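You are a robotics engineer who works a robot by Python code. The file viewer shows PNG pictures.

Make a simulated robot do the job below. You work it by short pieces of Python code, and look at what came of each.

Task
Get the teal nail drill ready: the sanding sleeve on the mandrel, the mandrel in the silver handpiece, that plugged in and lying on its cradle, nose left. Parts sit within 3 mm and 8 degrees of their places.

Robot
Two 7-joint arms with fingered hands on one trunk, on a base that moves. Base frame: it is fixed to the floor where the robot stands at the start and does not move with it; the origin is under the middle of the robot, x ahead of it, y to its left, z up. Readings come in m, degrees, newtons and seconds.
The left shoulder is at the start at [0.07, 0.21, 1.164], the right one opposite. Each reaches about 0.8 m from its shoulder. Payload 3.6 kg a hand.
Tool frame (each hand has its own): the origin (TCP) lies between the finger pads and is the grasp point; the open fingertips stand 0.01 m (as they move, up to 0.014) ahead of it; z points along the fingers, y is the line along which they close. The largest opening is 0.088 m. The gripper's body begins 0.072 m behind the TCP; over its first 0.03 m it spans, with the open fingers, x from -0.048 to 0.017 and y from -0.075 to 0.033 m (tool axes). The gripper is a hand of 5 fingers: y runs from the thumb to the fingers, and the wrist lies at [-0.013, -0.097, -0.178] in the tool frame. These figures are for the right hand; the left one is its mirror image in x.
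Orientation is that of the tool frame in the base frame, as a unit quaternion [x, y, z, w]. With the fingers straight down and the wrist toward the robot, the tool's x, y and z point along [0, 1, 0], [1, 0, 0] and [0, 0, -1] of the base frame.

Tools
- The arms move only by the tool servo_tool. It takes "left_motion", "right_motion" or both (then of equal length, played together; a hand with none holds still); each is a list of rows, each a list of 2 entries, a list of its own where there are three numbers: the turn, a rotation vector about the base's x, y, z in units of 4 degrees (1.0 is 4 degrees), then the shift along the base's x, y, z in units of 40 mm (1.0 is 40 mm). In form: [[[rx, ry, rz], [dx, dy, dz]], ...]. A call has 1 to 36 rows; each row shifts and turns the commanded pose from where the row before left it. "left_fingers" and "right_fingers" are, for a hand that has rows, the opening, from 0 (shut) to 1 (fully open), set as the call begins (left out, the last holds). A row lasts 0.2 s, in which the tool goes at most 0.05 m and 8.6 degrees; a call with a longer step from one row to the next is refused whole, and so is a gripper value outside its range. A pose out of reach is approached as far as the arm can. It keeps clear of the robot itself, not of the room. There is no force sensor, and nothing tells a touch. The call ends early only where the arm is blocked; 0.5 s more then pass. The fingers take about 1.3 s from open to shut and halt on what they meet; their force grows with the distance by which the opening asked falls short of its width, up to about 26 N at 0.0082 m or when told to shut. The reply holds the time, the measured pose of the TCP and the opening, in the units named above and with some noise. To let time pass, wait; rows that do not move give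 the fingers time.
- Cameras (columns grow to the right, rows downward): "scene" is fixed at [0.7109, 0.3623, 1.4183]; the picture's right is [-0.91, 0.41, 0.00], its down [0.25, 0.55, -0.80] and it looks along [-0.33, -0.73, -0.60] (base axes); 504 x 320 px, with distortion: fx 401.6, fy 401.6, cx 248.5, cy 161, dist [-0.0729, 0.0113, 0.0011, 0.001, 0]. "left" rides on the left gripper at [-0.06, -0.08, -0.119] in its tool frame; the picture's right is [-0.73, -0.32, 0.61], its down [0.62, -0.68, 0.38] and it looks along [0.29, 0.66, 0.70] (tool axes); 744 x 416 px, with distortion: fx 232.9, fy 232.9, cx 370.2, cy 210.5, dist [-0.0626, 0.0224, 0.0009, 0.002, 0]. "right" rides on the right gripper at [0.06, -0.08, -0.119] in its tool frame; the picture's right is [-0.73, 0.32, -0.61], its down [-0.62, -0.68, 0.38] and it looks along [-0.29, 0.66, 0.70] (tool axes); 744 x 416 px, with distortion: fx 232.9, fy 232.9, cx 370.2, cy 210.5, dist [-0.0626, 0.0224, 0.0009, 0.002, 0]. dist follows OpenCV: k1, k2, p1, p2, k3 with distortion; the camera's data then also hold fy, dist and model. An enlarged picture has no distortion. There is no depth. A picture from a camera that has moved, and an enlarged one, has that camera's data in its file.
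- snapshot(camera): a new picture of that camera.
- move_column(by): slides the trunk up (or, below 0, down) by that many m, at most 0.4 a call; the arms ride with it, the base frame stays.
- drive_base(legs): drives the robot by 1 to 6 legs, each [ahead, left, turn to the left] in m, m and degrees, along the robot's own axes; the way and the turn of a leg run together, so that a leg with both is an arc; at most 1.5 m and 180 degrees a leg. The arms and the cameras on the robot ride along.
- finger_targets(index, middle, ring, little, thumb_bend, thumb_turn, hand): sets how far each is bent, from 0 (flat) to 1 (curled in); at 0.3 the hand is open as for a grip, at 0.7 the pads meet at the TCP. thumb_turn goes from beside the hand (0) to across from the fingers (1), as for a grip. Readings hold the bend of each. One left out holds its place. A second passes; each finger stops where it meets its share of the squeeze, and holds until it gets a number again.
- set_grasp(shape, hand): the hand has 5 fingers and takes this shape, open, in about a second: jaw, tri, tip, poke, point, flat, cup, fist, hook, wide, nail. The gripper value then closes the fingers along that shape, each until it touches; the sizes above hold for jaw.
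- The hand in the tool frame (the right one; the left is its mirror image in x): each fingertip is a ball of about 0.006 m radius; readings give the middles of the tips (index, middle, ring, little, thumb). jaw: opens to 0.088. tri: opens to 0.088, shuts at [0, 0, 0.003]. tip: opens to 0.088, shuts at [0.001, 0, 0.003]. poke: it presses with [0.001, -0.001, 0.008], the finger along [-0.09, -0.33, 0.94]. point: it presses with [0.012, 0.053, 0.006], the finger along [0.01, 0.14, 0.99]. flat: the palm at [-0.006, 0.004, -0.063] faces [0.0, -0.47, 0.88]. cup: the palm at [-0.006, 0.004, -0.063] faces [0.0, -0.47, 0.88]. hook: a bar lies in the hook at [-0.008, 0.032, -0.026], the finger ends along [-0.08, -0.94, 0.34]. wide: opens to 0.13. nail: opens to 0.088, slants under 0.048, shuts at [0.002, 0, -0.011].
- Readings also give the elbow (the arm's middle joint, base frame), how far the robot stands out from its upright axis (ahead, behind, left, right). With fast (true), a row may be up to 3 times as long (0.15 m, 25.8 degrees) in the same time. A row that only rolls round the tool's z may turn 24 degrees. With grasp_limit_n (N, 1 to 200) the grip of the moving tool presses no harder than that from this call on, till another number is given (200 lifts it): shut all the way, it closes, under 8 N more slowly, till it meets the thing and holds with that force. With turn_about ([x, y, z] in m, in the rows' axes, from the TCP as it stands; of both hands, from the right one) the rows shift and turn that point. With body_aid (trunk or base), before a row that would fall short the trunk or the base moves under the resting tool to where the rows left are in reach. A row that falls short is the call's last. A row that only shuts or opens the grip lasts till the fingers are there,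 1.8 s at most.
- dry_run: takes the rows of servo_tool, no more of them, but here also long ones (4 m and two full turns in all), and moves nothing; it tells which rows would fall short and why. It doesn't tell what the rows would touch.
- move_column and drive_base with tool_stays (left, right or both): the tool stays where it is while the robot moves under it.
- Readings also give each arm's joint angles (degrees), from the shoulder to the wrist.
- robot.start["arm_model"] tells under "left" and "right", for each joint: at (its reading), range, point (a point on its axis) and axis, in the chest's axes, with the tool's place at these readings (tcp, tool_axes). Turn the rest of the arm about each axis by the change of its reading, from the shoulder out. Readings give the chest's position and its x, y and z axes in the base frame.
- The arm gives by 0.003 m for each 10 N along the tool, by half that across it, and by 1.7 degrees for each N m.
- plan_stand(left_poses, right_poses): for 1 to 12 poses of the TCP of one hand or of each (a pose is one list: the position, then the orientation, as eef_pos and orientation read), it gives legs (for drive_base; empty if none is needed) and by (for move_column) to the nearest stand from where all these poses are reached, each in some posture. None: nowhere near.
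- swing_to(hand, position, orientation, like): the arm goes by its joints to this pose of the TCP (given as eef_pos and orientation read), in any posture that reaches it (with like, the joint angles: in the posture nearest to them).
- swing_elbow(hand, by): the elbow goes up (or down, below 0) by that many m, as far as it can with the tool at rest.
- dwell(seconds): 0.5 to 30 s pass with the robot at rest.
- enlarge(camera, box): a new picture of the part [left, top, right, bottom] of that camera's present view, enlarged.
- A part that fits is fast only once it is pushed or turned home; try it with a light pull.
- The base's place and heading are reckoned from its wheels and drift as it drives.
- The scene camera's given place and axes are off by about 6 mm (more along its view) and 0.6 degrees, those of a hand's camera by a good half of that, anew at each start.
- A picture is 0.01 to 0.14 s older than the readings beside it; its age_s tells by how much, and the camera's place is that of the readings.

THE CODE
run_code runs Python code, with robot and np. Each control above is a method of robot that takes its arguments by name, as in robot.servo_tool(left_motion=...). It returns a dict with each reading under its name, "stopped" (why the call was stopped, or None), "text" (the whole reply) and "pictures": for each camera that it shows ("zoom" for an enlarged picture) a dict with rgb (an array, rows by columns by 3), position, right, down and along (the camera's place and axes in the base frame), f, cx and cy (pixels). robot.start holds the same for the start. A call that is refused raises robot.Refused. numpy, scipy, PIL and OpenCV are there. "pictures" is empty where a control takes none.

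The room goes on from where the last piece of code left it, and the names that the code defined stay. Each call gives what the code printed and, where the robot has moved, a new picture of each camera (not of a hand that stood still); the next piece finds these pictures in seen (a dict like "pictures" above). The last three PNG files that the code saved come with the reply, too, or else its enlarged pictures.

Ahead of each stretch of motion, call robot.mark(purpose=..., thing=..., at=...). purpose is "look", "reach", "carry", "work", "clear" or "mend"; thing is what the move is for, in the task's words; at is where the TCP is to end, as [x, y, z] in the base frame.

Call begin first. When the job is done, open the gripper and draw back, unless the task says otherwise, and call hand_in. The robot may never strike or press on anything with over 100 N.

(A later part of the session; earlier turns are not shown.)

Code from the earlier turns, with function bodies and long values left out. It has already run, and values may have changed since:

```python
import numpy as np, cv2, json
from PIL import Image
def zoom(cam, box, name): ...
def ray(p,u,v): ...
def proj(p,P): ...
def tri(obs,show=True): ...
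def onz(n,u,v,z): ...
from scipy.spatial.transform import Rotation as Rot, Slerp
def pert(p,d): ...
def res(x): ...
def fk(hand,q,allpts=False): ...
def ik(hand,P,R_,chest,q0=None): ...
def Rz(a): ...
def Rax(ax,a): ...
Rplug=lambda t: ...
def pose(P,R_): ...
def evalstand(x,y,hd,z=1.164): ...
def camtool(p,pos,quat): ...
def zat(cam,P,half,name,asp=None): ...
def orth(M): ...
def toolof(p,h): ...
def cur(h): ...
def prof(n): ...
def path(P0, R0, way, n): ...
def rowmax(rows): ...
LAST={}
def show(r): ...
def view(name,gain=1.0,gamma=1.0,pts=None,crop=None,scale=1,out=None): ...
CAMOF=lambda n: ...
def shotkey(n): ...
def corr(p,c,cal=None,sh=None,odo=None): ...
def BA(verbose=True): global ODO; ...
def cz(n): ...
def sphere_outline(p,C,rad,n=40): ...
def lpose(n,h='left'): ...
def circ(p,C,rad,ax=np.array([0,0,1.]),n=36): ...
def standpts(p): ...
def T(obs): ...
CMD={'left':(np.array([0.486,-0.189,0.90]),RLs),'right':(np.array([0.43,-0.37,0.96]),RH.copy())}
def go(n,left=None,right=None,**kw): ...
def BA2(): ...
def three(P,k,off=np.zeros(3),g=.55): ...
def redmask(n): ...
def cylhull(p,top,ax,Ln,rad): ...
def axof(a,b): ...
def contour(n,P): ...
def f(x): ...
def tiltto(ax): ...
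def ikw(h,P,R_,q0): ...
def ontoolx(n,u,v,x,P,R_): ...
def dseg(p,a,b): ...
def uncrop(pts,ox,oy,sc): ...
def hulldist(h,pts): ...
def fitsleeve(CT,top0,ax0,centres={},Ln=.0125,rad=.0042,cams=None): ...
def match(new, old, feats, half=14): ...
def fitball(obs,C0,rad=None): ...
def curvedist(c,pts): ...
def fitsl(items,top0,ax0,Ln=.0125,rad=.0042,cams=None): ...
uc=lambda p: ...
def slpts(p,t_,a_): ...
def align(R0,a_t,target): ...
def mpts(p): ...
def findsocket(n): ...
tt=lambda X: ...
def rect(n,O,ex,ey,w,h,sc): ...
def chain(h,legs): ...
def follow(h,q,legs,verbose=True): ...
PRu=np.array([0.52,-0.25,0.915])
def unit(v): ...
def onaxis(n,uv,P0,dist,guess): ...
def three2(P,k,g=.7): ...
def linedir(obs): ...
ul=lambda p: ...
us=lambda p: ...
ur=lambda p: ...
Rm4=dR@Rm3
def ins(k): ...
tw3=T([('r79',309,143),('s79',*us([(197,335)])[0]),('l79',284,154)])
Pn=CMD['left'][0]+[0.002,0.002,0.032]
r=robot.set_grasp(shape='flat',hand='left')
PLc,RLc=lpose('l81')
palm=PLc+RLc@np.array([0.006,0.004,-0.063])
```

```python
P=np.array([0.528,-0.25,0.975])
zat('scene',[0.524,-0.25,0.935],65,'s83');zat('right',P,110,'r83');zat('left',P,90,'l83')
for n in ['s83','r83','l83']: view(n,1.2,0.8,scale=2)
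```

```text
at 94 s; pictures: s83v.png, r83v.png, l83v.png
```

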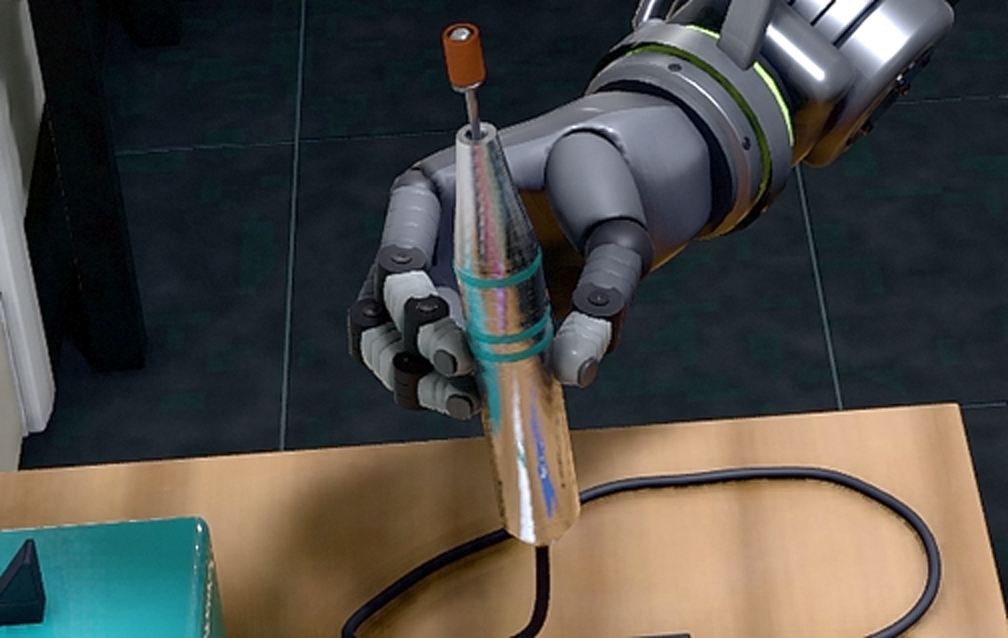

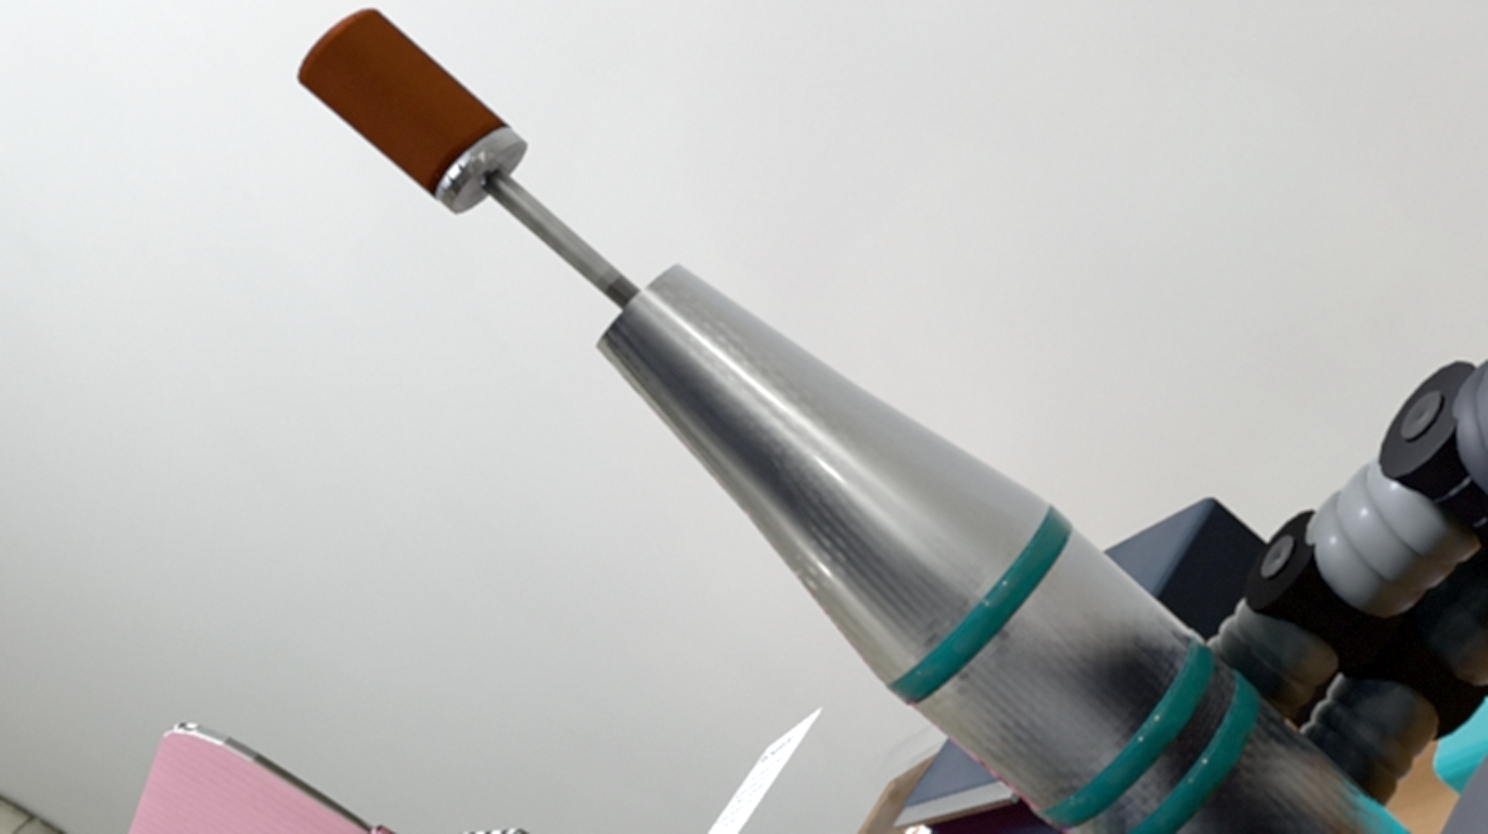

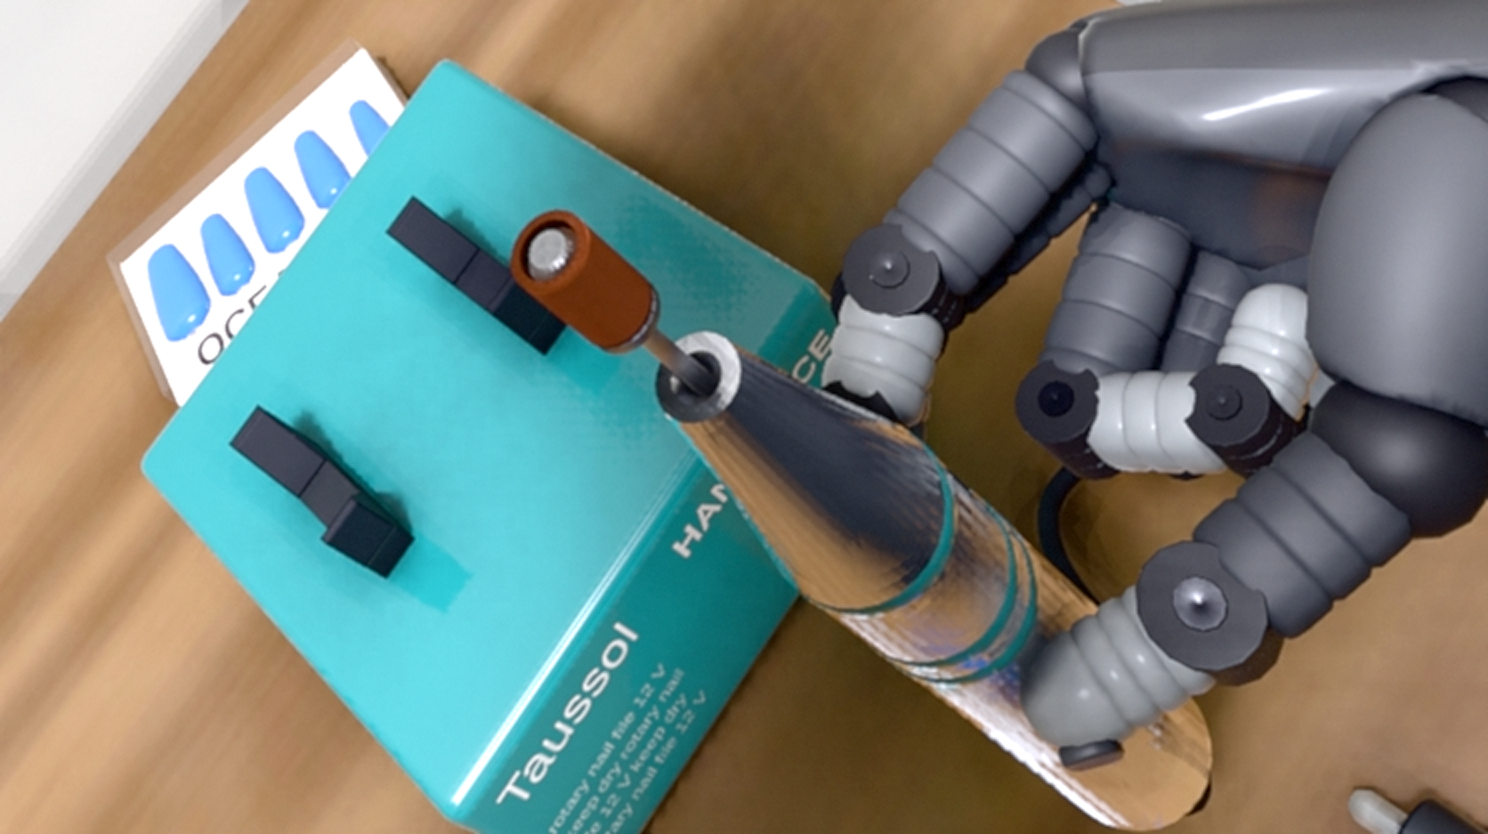

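```python
h2=lambda u,v:((u+.5)/2-.5,(v+.5)/2-.5)
top=T([('s83',*h2(461,33)),('l83',*h2(548,247)),('r83',*h2(338,43))])
nose=T([('s83',*h2(476,133)),('l83',*h2(698,377)),('r83',*h2(638,305))])
fl=T([('s83',*h2(468,84)),('l83',*h2(624,318)),('r83',*h2(486,176))])
rg=T([('s83',*h2(499,262)),('r83',*h2(981,603))])
d=linedir([('s83',h2(461,33),h2(541,520)),('r83',h2(338,43),h2(981,603)),('l83',h2(548,247),h2(1150,770))])
print(top,nose,fl,rg)
try:
    print(np.linalg.norm(top-nose),np.linalg.norm(fl-nose),unit(top-rg))
except Exception as e: print(e)
print(cur('right'),cur('left'))
print(robot.start['arm_model']['left']['range'])
```

```text
[ 0.5269 -0.2502  1.017 ] res mm [np.float64(0.8), np.float64(0.8), np.float64(1.2)]
[ 0.5254 -0.2496  0.9875] res mm [np.float64(0.6), np.float64(0.8), np.float64(1.0)]
[ 0.5263 -0.2495  1.0026] res mm [np.float64(0.5), np.float64(0.9), np.float64(1.2)]
[ 0.5227 -0.2495  0.9482] res mm [np.float64(1.1), np.float64(1.1)]
dir [ 0.0558 -0.0215  0.9982] res deg [-0.03 -0.04  0.02]
[ 0.5269 -0.2502  1.017 ] [ 0.5254 -0.2496  0.9875] [ 0.5263 -0.2495  1.0026] [ 0.5227 -0.2495  0.9482]
0.029528956037970486 0.015088031223671106 [ 0.0612 -0.0112  0.9981]
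(array([ 0.522 , -0.2513,  0.9142]), array([[-0.0003,  0.9519,  0.3065],
       [ 0.0023, -0.3065,  0.9519],
       [ 1.    ,  0.001 , -0.0021]])) (array([ 0.5262, -0.2444,  1.0467]), array([[ 0.7095,  0.7036,  0.0399],
       [ 0.6944, -0.6884, -0.2095],
       [-0.1199,  0.1763, -0.977 ]]))
[[-66.0, 170.0], [-23.0, 147.0], [-147.0, 147.0], [2.0, 144.0], [-164.0, 164.0], [-81.0, 81.0], [-172.0, 172.0]]
at 94 s; pictures: none, as the robot has not moved
```

```python
dax=unit(np.array([0.058,-0.017,0.998]));TOP=np.array([0.5269,-0.2502,1.017])
pn=unit(np.array([0,-0.47,0.88]));pp=np.array([0.006,0.004,-0.063])
Rp=align(CMD['left'][1],pn,-dax)
print(np.round(Rp,3),np.degrees(Rot.from_matrix(Rp@CMD['left'][1].T).magnitude()))
Pp=lambda h:TOP+dax*h-Rp@pp
print(Pp(0.010),Pp(-0.02))
print('palm now',CMD['left'][0]+CMD['left'][1]@pp)
rows=chain('left',[(8,[(Pp(0.010),Rp)]),(4,[(Pp(-0.02),Rp)])])
print(robot.dry_run(left_motion=rows)['text'][:1500])
follow('left',LAST['left_joint angles'],[(8,[(Pp(0.010),Rp)]),(4,[(Pp(-0.02),Rp)])])
for nm,pt in [('cam',[-0.06,-0.08,-0.119]),('wrist',[0.013,-0.097,-0.178])]+[(str(i),t) for i,t in enumerate(LAST['left_fingertips'])]:
    print(nm,Pp(-0.015)+Rp@np.array(pt))
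```

```text
[[ 0.727  0.631  0.271]
 [ 0.686 -0.65  -0.328]
 [-0.031  0.424 -0.905]] 15.810685172776191
[ 0.5377 -0.2725  0.9685] [ 0.5359 -0.272   0.9385]
palm now [ 0.5312 -0.2299  1.1088]
every row is in reach
left fingertips at the last pose, as now bent (base frame): [[0.575, -0.323, 0.991], [0.592, -0.315, 0.984], [0.601, -0.298, 0.986], [0.599, -0.268, 0.982], [0.527, -0.314, 0.996]]
[  93.   26. -109.  110.   19.  -51.   93.] 0.0 elbow [0.4659 0.1342 1.1781]
[  89.   26. -110.  109.   13.  -51.   95.] 0.0 elbow [0.4659 0.1316 1.1568]
cam [ 0.4099 -0.2223  1.0191]
wrist [ 0.4362 -0.1418  1.063 ]
0 [ 0.5737 -0.3233  0.9941]
1 [ 0.5913 -0.3154  0.9875]
2 [ 0.6004 -0.2987  0.99  ]
3 [ 0.5987 -0.2692  0.9865]
4 [ 0.5267 -0.3147  0.9999]
at 94 s; pictures: scene
```

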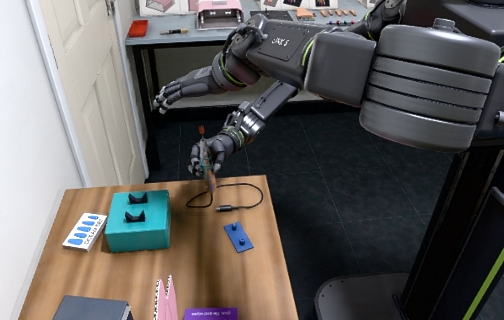

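```python
robot.mark(purpose='reach',thing='mandrel',at=list(map(float,Pp(0.012))))
r=go(7,left=[(Pp(0.012),Rp)],left_fingers=1)
zat('scene',[0.527,-0.25,1.0],65,'s84');zat('right',[0.527,-0.25,1.015],150,'r84');zat('left',[0.527,-0.25,1.0],150,'l84')
for n in ['s84','r84','l84']: view(n,1.5,0.6,scale=2 if n[0]=='s' else 1.5)
```

```text
left max row [0.0204 3.9036]
stopped None t 96.5
left [0.5378, -0.2713, 0.9734] [0.906, 0.362, 0.067, 0.207] gap 0.0001 q [95.1, 27.1, -109.6, 111.3, 19.8, -50.6, 92.5] 
   tips [[-0.0096, 0.0816, -0.0202], [0.0088, 0.0887, -0.0154], [0.0273, 0.082, -0.0201], [0.0467, 0.0628, -0.03], [-0.0343, 0.048, -0.0406]] [0.0, 0.0, 0.0, 0.01, 0.7, 0.0]
right [0.5202, -0.2501, 0.9138] [0.572, 0.417, 0.572, -0.414] gap 0.017 q [34.9, 41.7, -63.1, 95.0, 19.1, 11.8, 120.3] 
   tips [[0.0067, 0.0143, 0.0036], [-0.0082, 0.0132, 0.0023], [-0.0206, -0.0033, -0.055], [-0.0311, -0.0042, -0.059], [-0.0002, -0.0145, 0.0017]] [0.63, 0.64, 1.0, 1.0, 0.61, 1.0]
chest [0.0274, -0.0636, 1.1675]
at 96 s; pictures: scene, left, s84v.png, r84v.png, l84v.png
```

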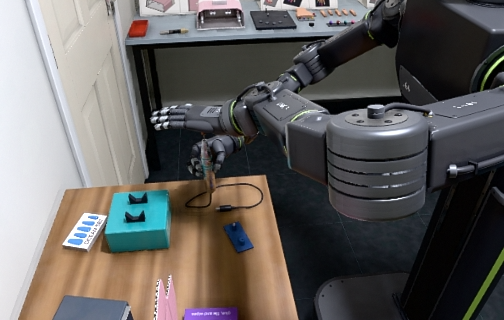

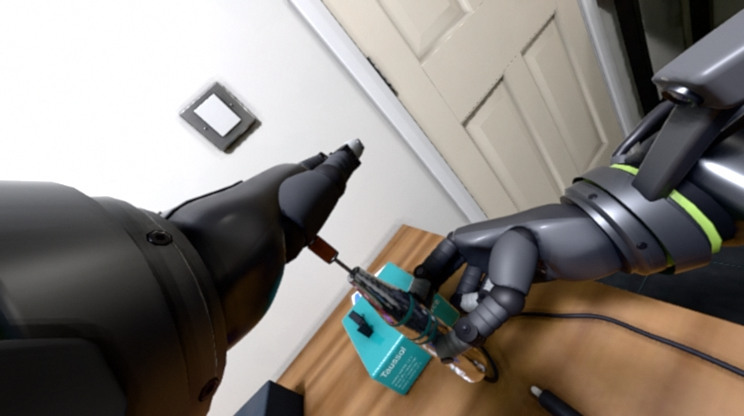

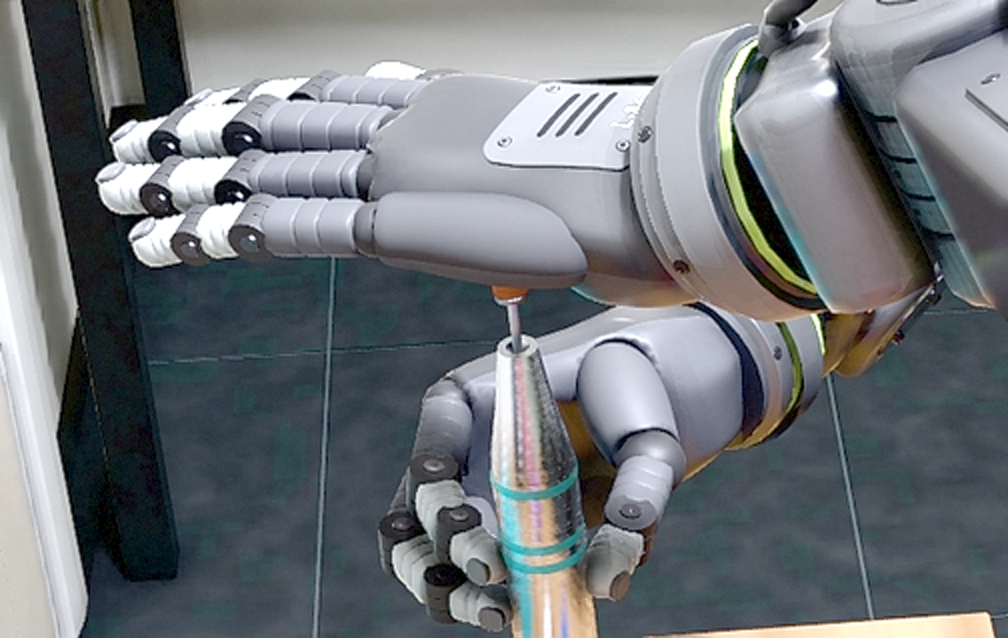

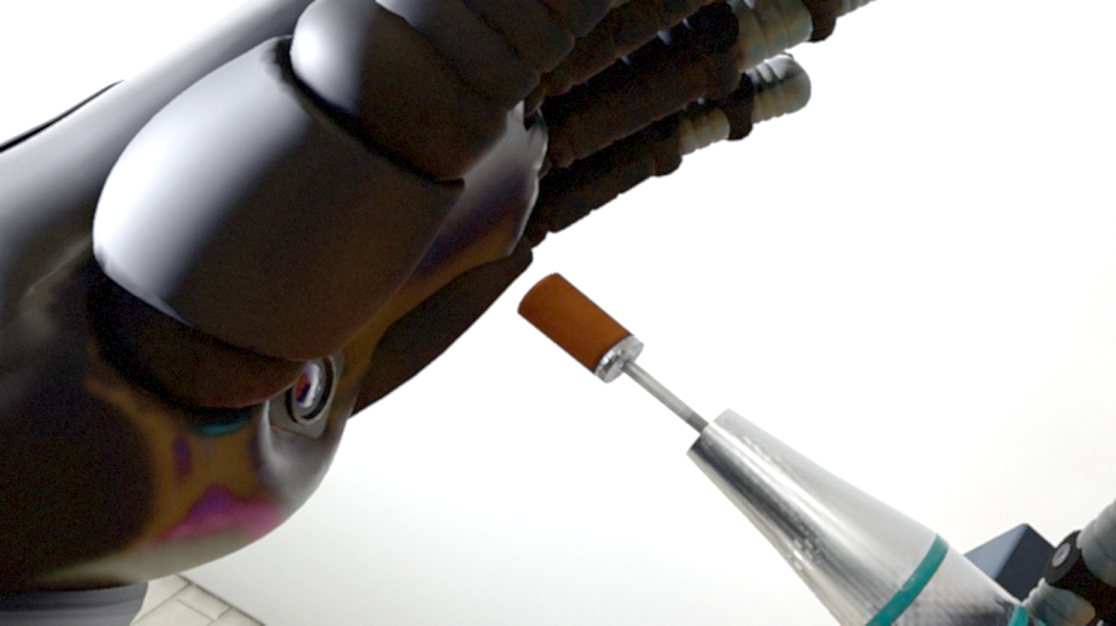

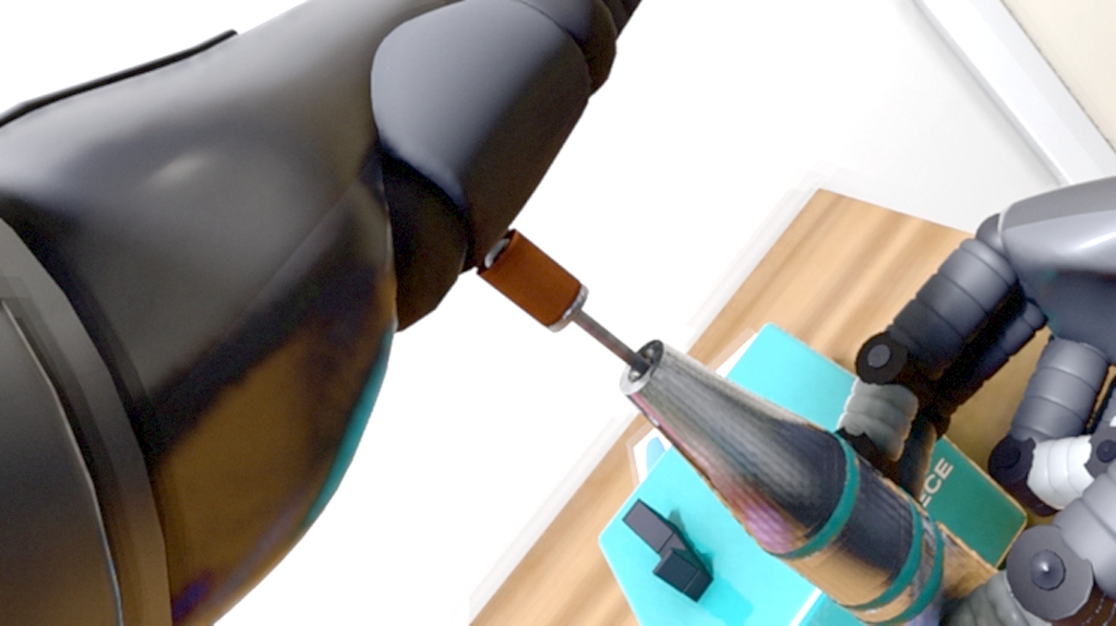

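```python
robot.mark(purpose='work',thing='mandrel',at=list(map(float,Pp(-0.007))))
r=go(7,left=[(Pp(-0.007),Rp)],right=[CMD['right']],grasp_limit_n=22)
zat('scene',[0.527,-0.25,0.98],65,'s85');zoom('right',[160,85,460,253],'r85');zat('left',[0.527,-0.25,0.995],150,'l85')
for n in ['s85','r85','l85']: view(n,1.5,0.6,scale=2 if n[0]=='s' else 1.5)
print(CMD['left'][0],cur('left')[0],cur('right')[0])
```

```text
left max row [0.0047 0.    ]
right max row [0. 0.]
stopped None t 98.2
left [0.5378, -0.2723, 0.9523] [0.906, 0.362, 0.067, 0.207] gap 0.0001 q [92.8, 26.7, -110.3, 110.5, 16.4, -50.5, 93.9] 
   tips [[-0.0096, 0.0816, -0.0202], [0.0088, 0.0887, -0.0154], [0.0273, 0.082, -0.0201], [0.0467, 0.0628, -0.03], [-0.0343, 0.048, -0.0406]] [0.0, 0.0, 0.0, 0.01, 0.7, 0.0]
right [0.5202, -0.2501, 0.9138] [0.572, 0.417, 0.572, -0.414] gap 0.0157 q [34.4, 41.6, -62.3, 95.2, 16.6, 11.5, 122.6] 
   tips [[0.0053, 0.014, 0.0034], [-0.007, 0.0136, 0.0032], [-0.0206, -0.0033, -0.055], [-0.0311, -0.0042, -0.059], [-0.0013, -0.0148, 0.0021]] [0.63, 0.64, 1.0, 1.0, 0.61, 1.0]
chest [0.028, -0.063, 1.165]
[ 0.5367 -0.2722  0.9515] [ 0.537  -0.2714  0.9511] [ 0.522  -0.2513  0.9141]
at 98 s; pictures: scene, left, s85v.png, r85v.png, l85v.png
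```

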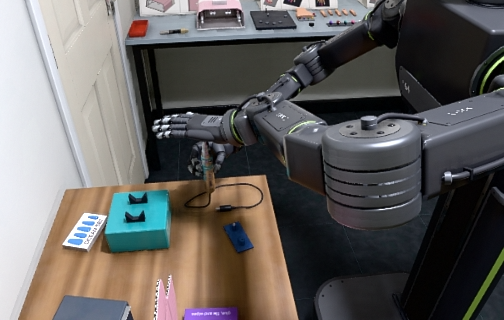

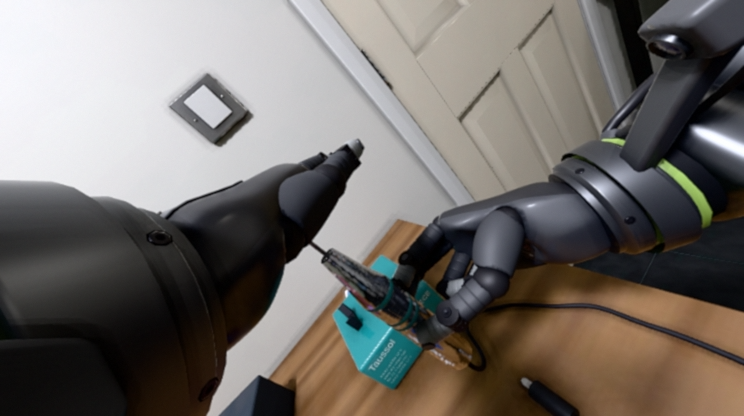

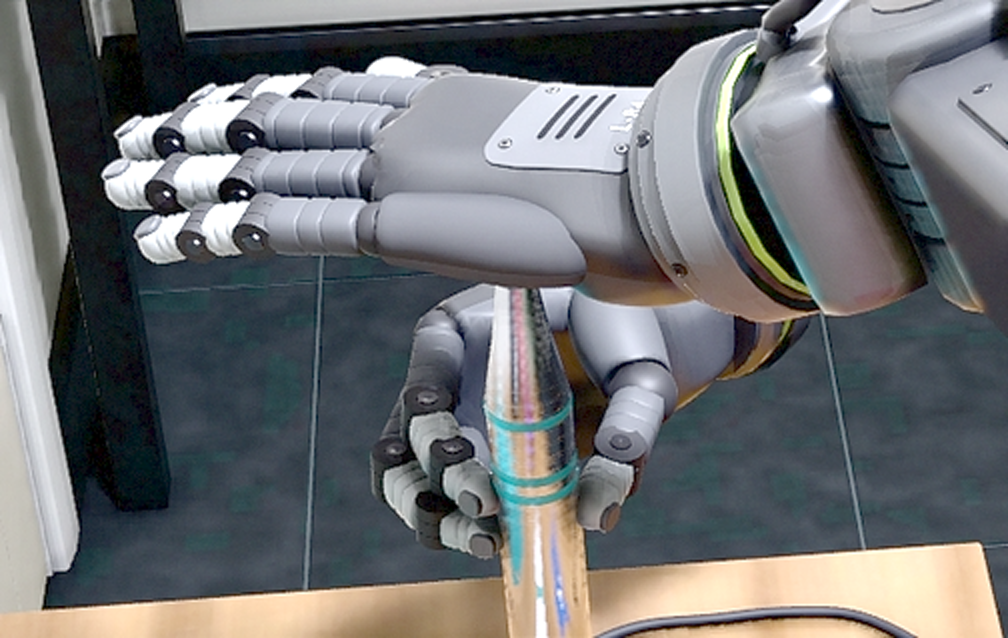

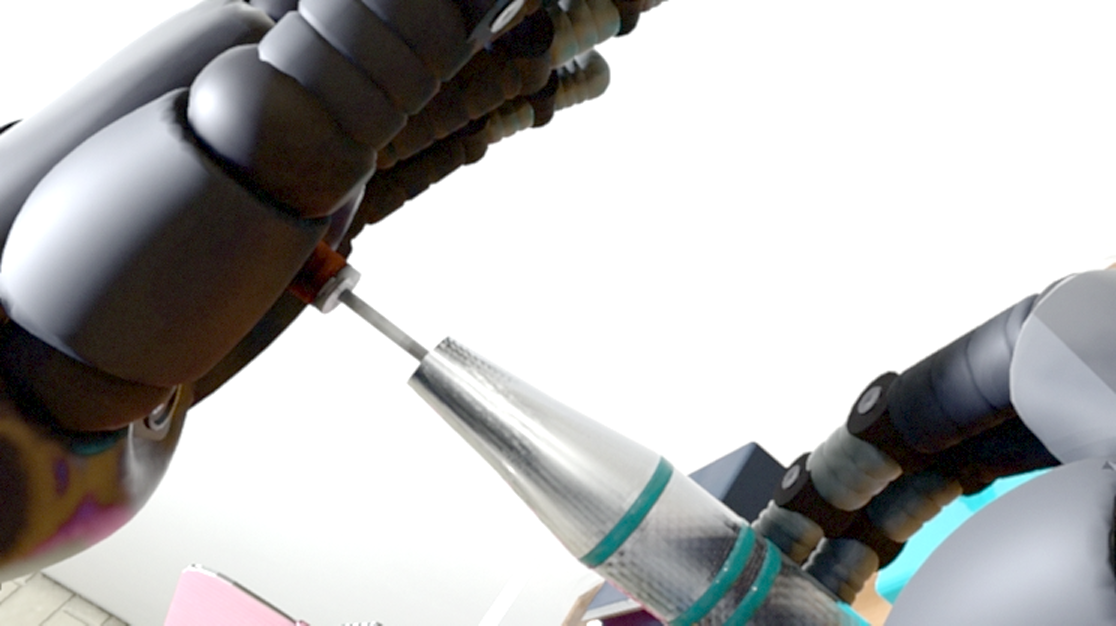

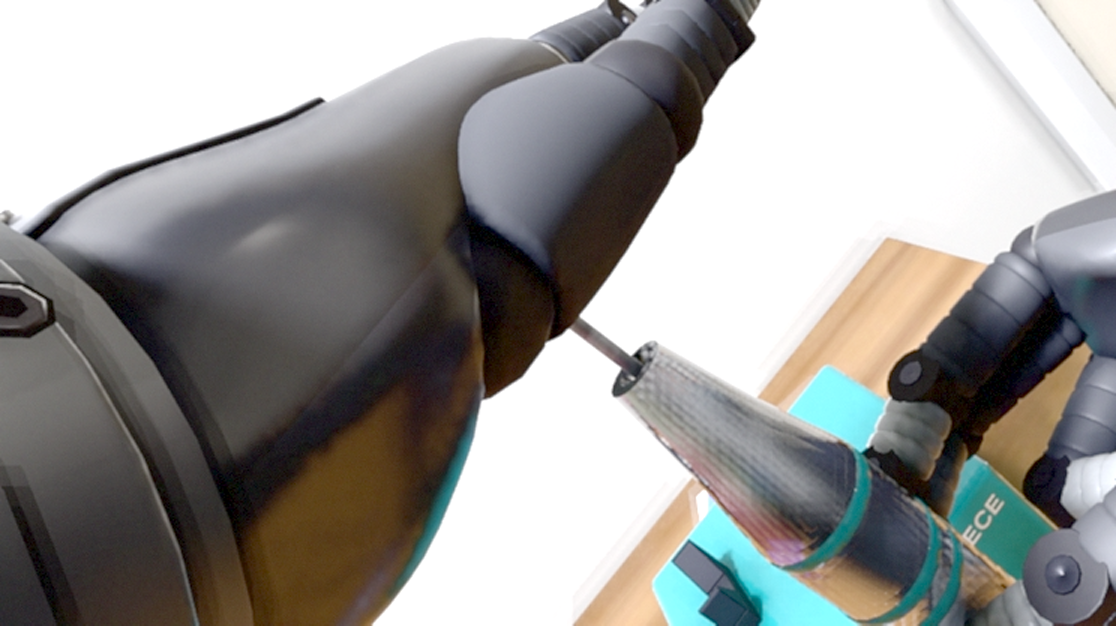

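```python
def onaxis(name,u,v,P0,d):
    o,r=ray(cz(name),u,v);A=np.c_[d,-r];s,t=np.linalg.lstsq(A,o-P0,rcond=None)[0]
    return s,np.linalg.norm(P0+s*d-o-t*r)
hs=lambda u,v,s=1.5:((u+.5)/s-.5,(v+.5)/s-.5)
NOSE=np.array([0.5254,-0.2496,0.9875])
print('r83',onaxis('r83',*h2(638,305),NOSE,dax),onaxis('r83',*h2(491,179),NOSE,dax))
print('r85',onaxis('r85',*hs(428,359),NOSE,dax),onaxis('r85',*hs(343,294),NOSE,dax))
robot.mark(purpose='work',thing='mandrel',at=list(map(float,Pp(-0.014))))
r=go(4,left=[(Pp(-0.014),Rp)])
zat('scene',[0.527,-0.25,0.98],65,'s86');zoom('right',[160,85,460,253],'r86');zat('left',[0.527,-0.25,0.995],150,'l86')
for n in ['s86','r86','l86']: view(n,1.5,0.6,scale=2 if n[0]=='s' else 1.5)
print(CMD['left'][0],cur('left')[0],cur('right')[0])
```

```text
r83 (np.float64(6.63080863585305e-05), np.float64(0.0010458729110100567)) (np.float64(0.014977462728004065), np.float64(0.0009466659959694057))
r85 (np.float64(-0.0009026757690219514), np.float64(0.0029511491974242867)) (np.float64(0.014077799424764646), np.float64(0.0038153112839037643))
left max row [0.0026 0.    ]
stopped None t 99.3
left [0.5366, -0.2721, 0.9471] [0.907, 0.362, 0.067, 0.206] gap 0.0001 q [92.0, 26.5, -110.3, 110.4, 15.7, -50.8, 94.1] 
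   tips [[-0.0096, 0.0816, -0.0202], [0.0088, 0.0887, -0.0154], [0.0273, 0.082, -0.0201], [0.0467, 0.0628, -0.03], [-0.0343, 0.048, -0.0406]] [0.0, 0.0, 0.0, 0.01, 0.7, 0.0]
right [0.5214, -0.251, 0.9133] [0.572, 0.416, 0.572, -0.415] gap 0.016 q [34.4, 41.5, -62.4, 95.1, 16.6, 11.5, 122.6] 
   tips [[0.0075, 0.0129, 0.0028], [-0.0064, 0.0141, 0.004], [-0.0206, -0.0033, -0.055], [-0.0311, -0.0042, -0.059], [-0.0018, -0.0154, 0.0021]] [0.64, 0.64, 1.0, 1.0, 0.61, 1.0]
chest [0.028, -0.063, 1.165]
[ 0.5363 -0.2721  0.9445] [ 0.5363 -0.2715  0.9478] [ 0.5218 -0.2513  0.9123]
at 99 s; pictures: scene, left, s86v.png, r86v.png, l86v.png
```

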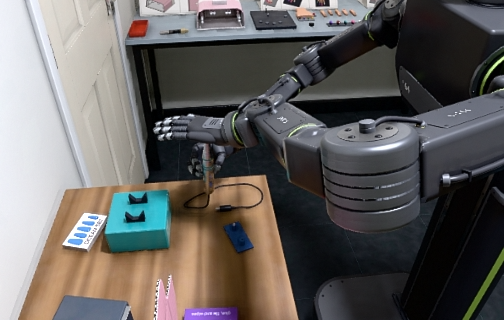

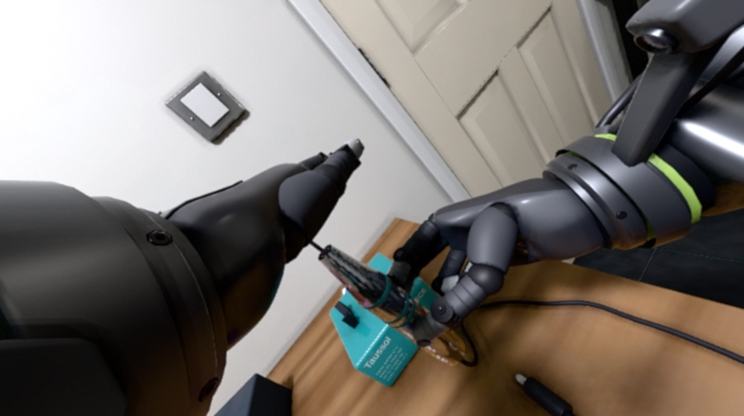

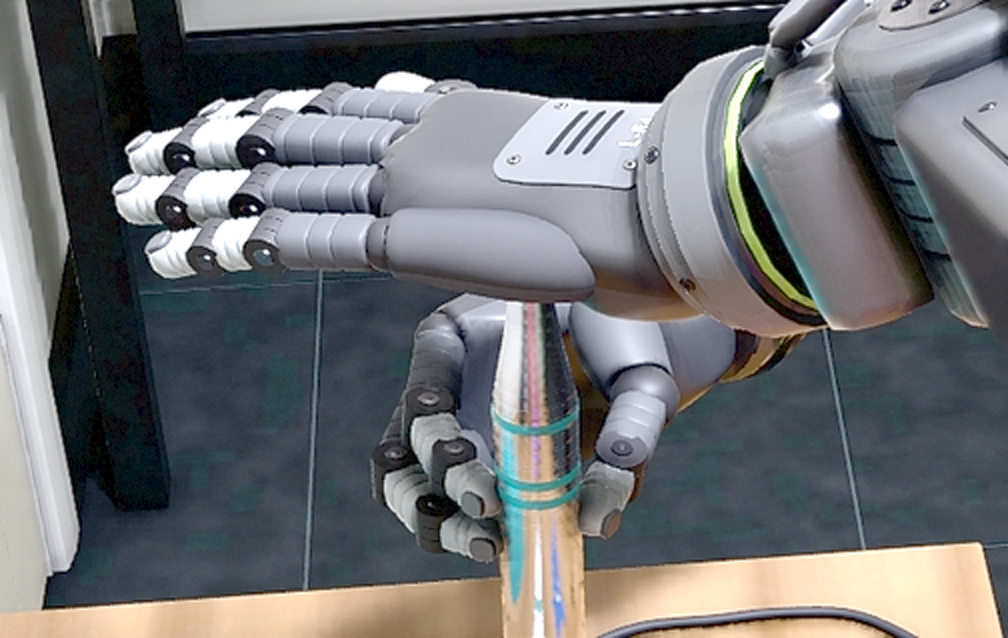

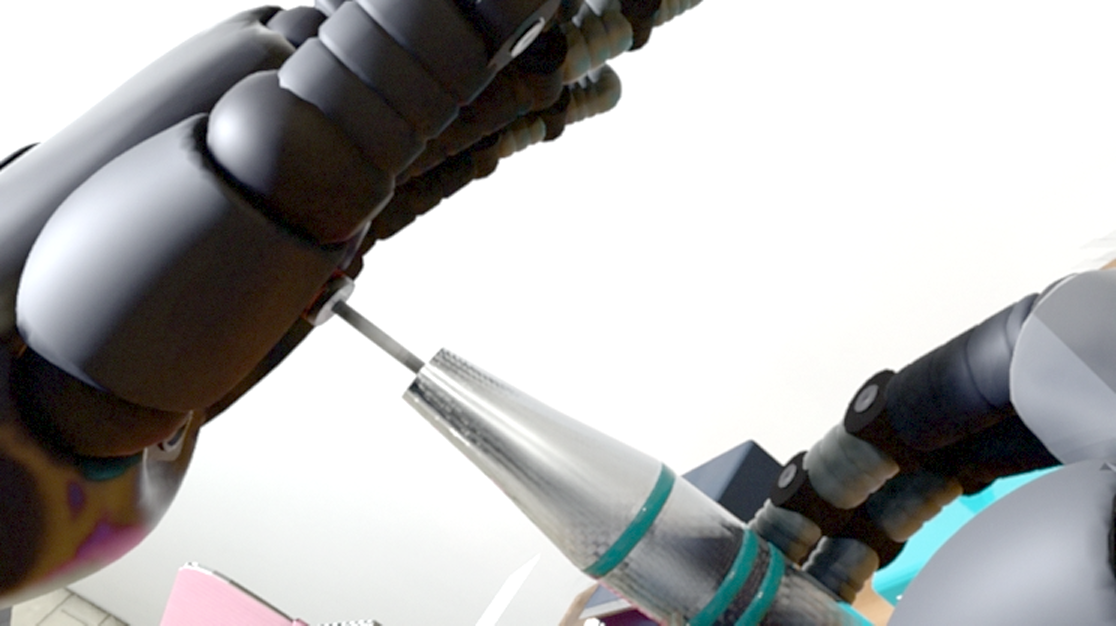

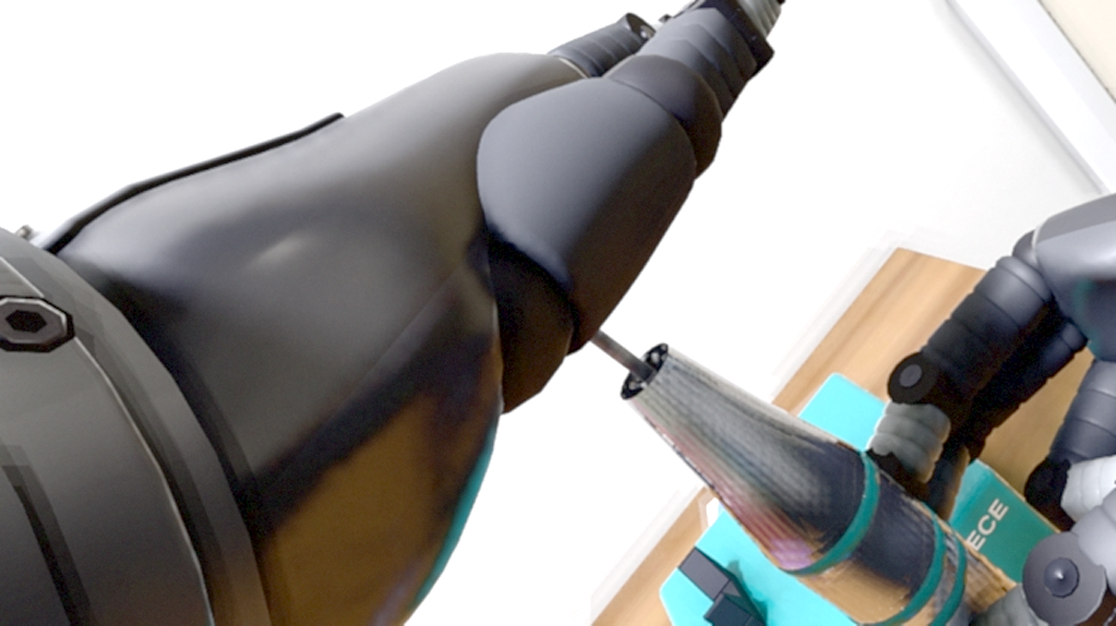

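```python
nose=T([('l86',*hs(645,372)),('r86',*hs(423,373))])
rg=T([('s86',*h2(537,420)),('r86',*hs(629,523))])
d=linedir([('s86',h2(532,303),h2(543,636)),('r86',hs(336,306),hs(629,523))])
print(onaxis('r86',*hs(423,373),nose,d),onaxis('r86',*hs(336,306),nose,d), unit(nose-rg))
```

```text
[ 0.5203 -0.2471  0.984 ] res mm [np.float64(0.2), np.float64(0.2)]
[ 0.5203 -0.2469  0.9436] res mm [np.float64(1.4), np.float64(1.4)]
dir [-0.0491 -0.0155  0.9987] res deg [0. 0.]
(np.float64(-0.00015374368789547888), np.float64(8.162857132440926e-05)) (np.float64(0.014761285649866899), np.float64(0.00022992013557777564)) [-0.0004 -0.0058  1.    ]
at 99 s; pictures: none, as the robot has not moved
```

```python
Pn=CMD['left'][0]+np.array([0.0007,0,-0.005])
robot.mark(purpose='work',thing='mandrel',at=list(map(float,Pn)))
r=go(3,left=[(Pn,Rp)])
zat('scene',[0.527,-0.25,0.98],65,'s87');zoom('right',[160,85,460,253],'r87');zat('left',[0.527,-0.25,0.995],150,'l87')
for n in ['s87','r87','l87']: view(n,1.5,0.6,scale=2 if n[0]=='s' else 1.5)
print(CMD['left'][0],cur('left')[0],cur('right')[0])
```

```text
left max row [0.0017 0.    ]
stopped None t 100.3
left [0.5366, -0.2733, 0.9441] [0.907, 0.362, 0.067, 0.206] gap 0.0001 q [92.0, 26.2, -111.0, 109.9, 15.3, -50.5, 94.7] 
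   tips [[-0.0096, 0.0816, -0.0202], [0.0088, 0.0887, -0.0154], [0.0273, 0.082, -0.0201], [0.0467, 0.0628, -0.03], [-0.0343, 0.048, -0.0406]] [0.0, 0.0, 0.0, 0.01, 0.7, 0.0]
right [0.5208, -0.2504, 0.912] [0.572, 0.416, 0.572, -0.415] gap 0.0154 q [34.3, 41.4, -62.4, 94.8, 16.5, 11.7, 122.5] 
   tips [[0.0075, 0.0129, 0.0028], [-0.0074, 0.0128, 0.0027], [-0.0206, -0.0033, -0.055], [-0.0311, -0.0042, -0.059], [-0.0018, -0.0154, 0.0021]] [0.64, 0.64, 1.0, 1.0, 0.6, 1.0]
chest [0.0291, -0.0638, 1.1669]
[ 0.537  -0.2721  0.9395] [ 0.5365 -0.2738  0.9435] [ 0.5217 -0.2511  0.9113]
at 100 s; pictures: scene, left, s87v.png, r87v.png, l87v.png
```

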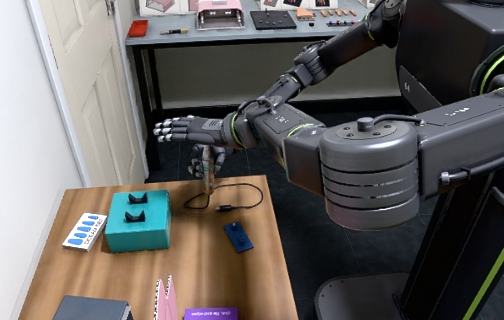

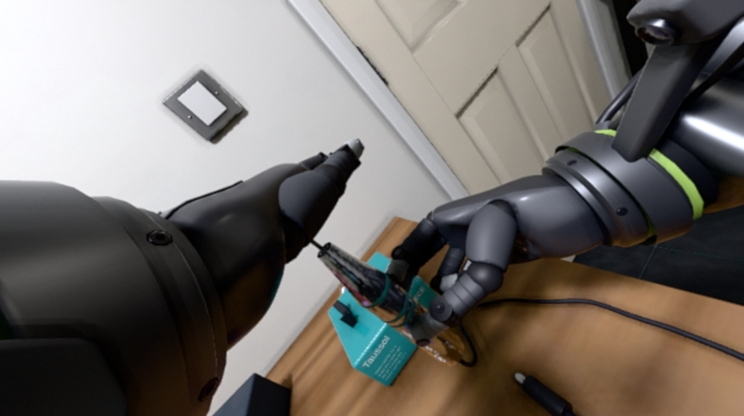

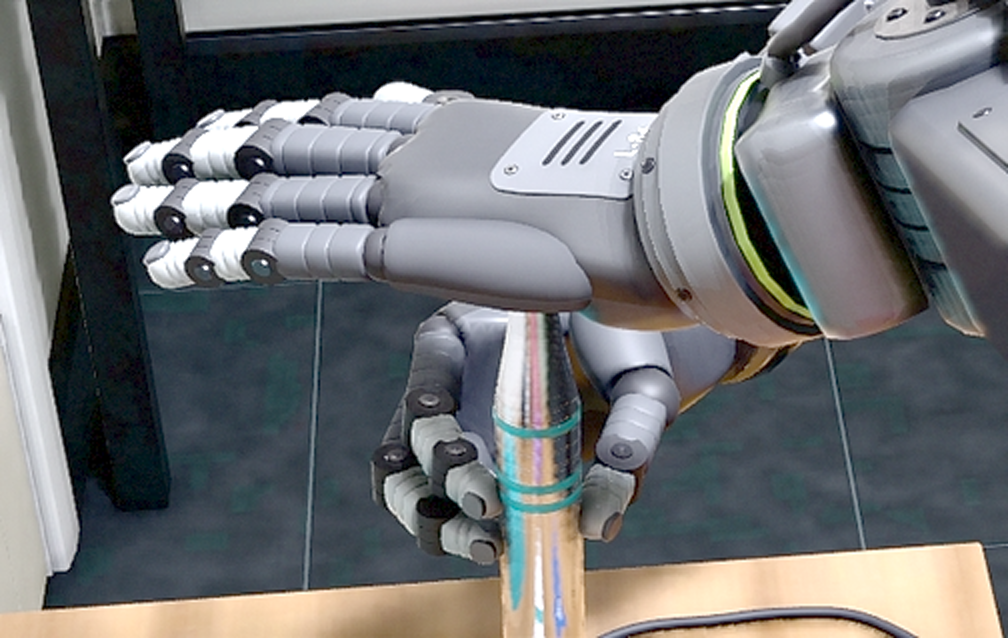

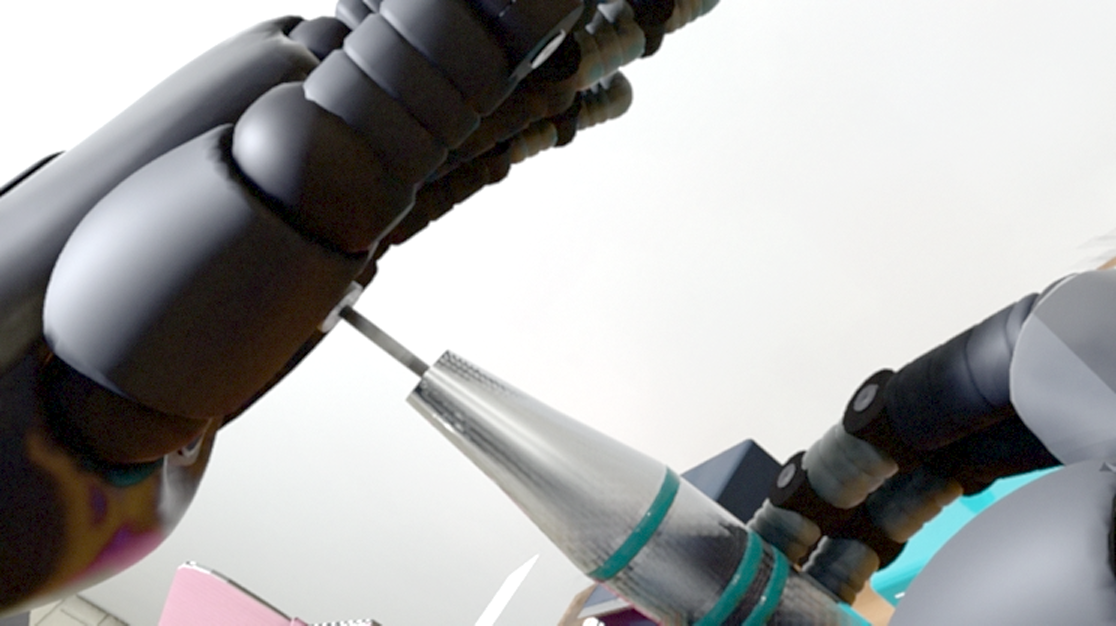

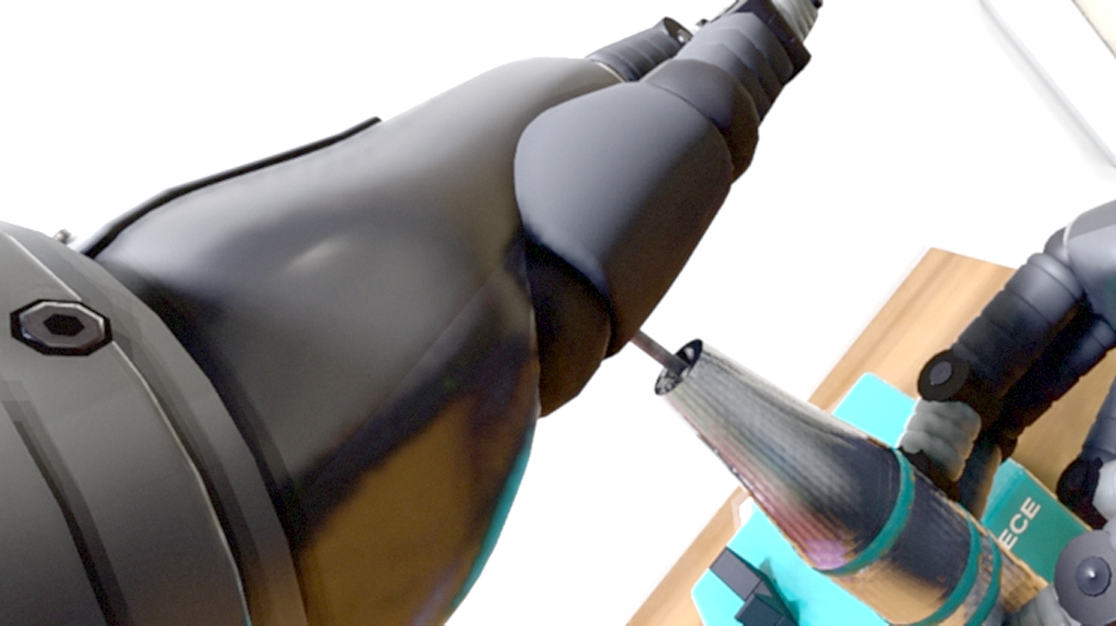

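```python
Pn=CMD['left'][0]+np.array([0.0003,0.0005,-0.0035])
robot.mark(purpose='work',thing='mandrel',at=list(map(float,Pn)))
r=go(2,left=[(Pn,Rp)])
zat('scene',[0.527,-0.25,0.98],65,'s88');zoom('right',[160,85,460,253],'r88');zoom('right',[220,140,344,209],'r88b')
for n in ['s88','r88','r88b']: view(n,1.5,0.6,scale=2 if n[0]=='s' else 1.5)
print(CMD['left'][0],cur('left')[0],cur('right')[0])
```

```text
left max row [0.0018 0.    ]
stopped None t 101.0
left [0.5369, -0.2715, 0.9397] [0.907, 0.362, 0.067, 0.206] gap 0.0001 q [91.3, 26.2, -111.1, 109.7, 14.4, -50.4, 94.8] 
   tips [[-0.0096, 0.0816, -0.0202], [0.0088, 0.0887, -0.0154], [0.0273, 0.082, -0.0201], [0.0467, 0.0628, -0.03], [-0.0343, 0.048, -0.0406]] [0.0, 0.0, 0.0, 0.01, 0.7, 0.0]
right [0.522, -0.2512, 0.9112] [0.572, 0.417, 0.572, -0.414] gap 0.0156 q [34.3, 41.4, -62.4, 94.8, 16.5, 11.7, 122.5] 
   tips [[0.0075, 0.0129, 0.0028], [-0.0065, 0.013, 0.0022], [-0.0206, -0.0033, -0.055], [-0.0311, -0.0042, -0.059], [-0.0004, -0.0154, 0.0021]] [0.64, 0.64, 1.0, 1.0, 0.6, 1.0]
chest [0.0291, -0.0638, 1.1669]
[ 0.5373 -0.2716  0.936 ] [ 0.5353 -0.2712  0.9392] [ 0.5217 -0.2511  0.912 ]
at 101 s; pictures: scene, left, s88v.png, r88v.png, r88bv.png
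```

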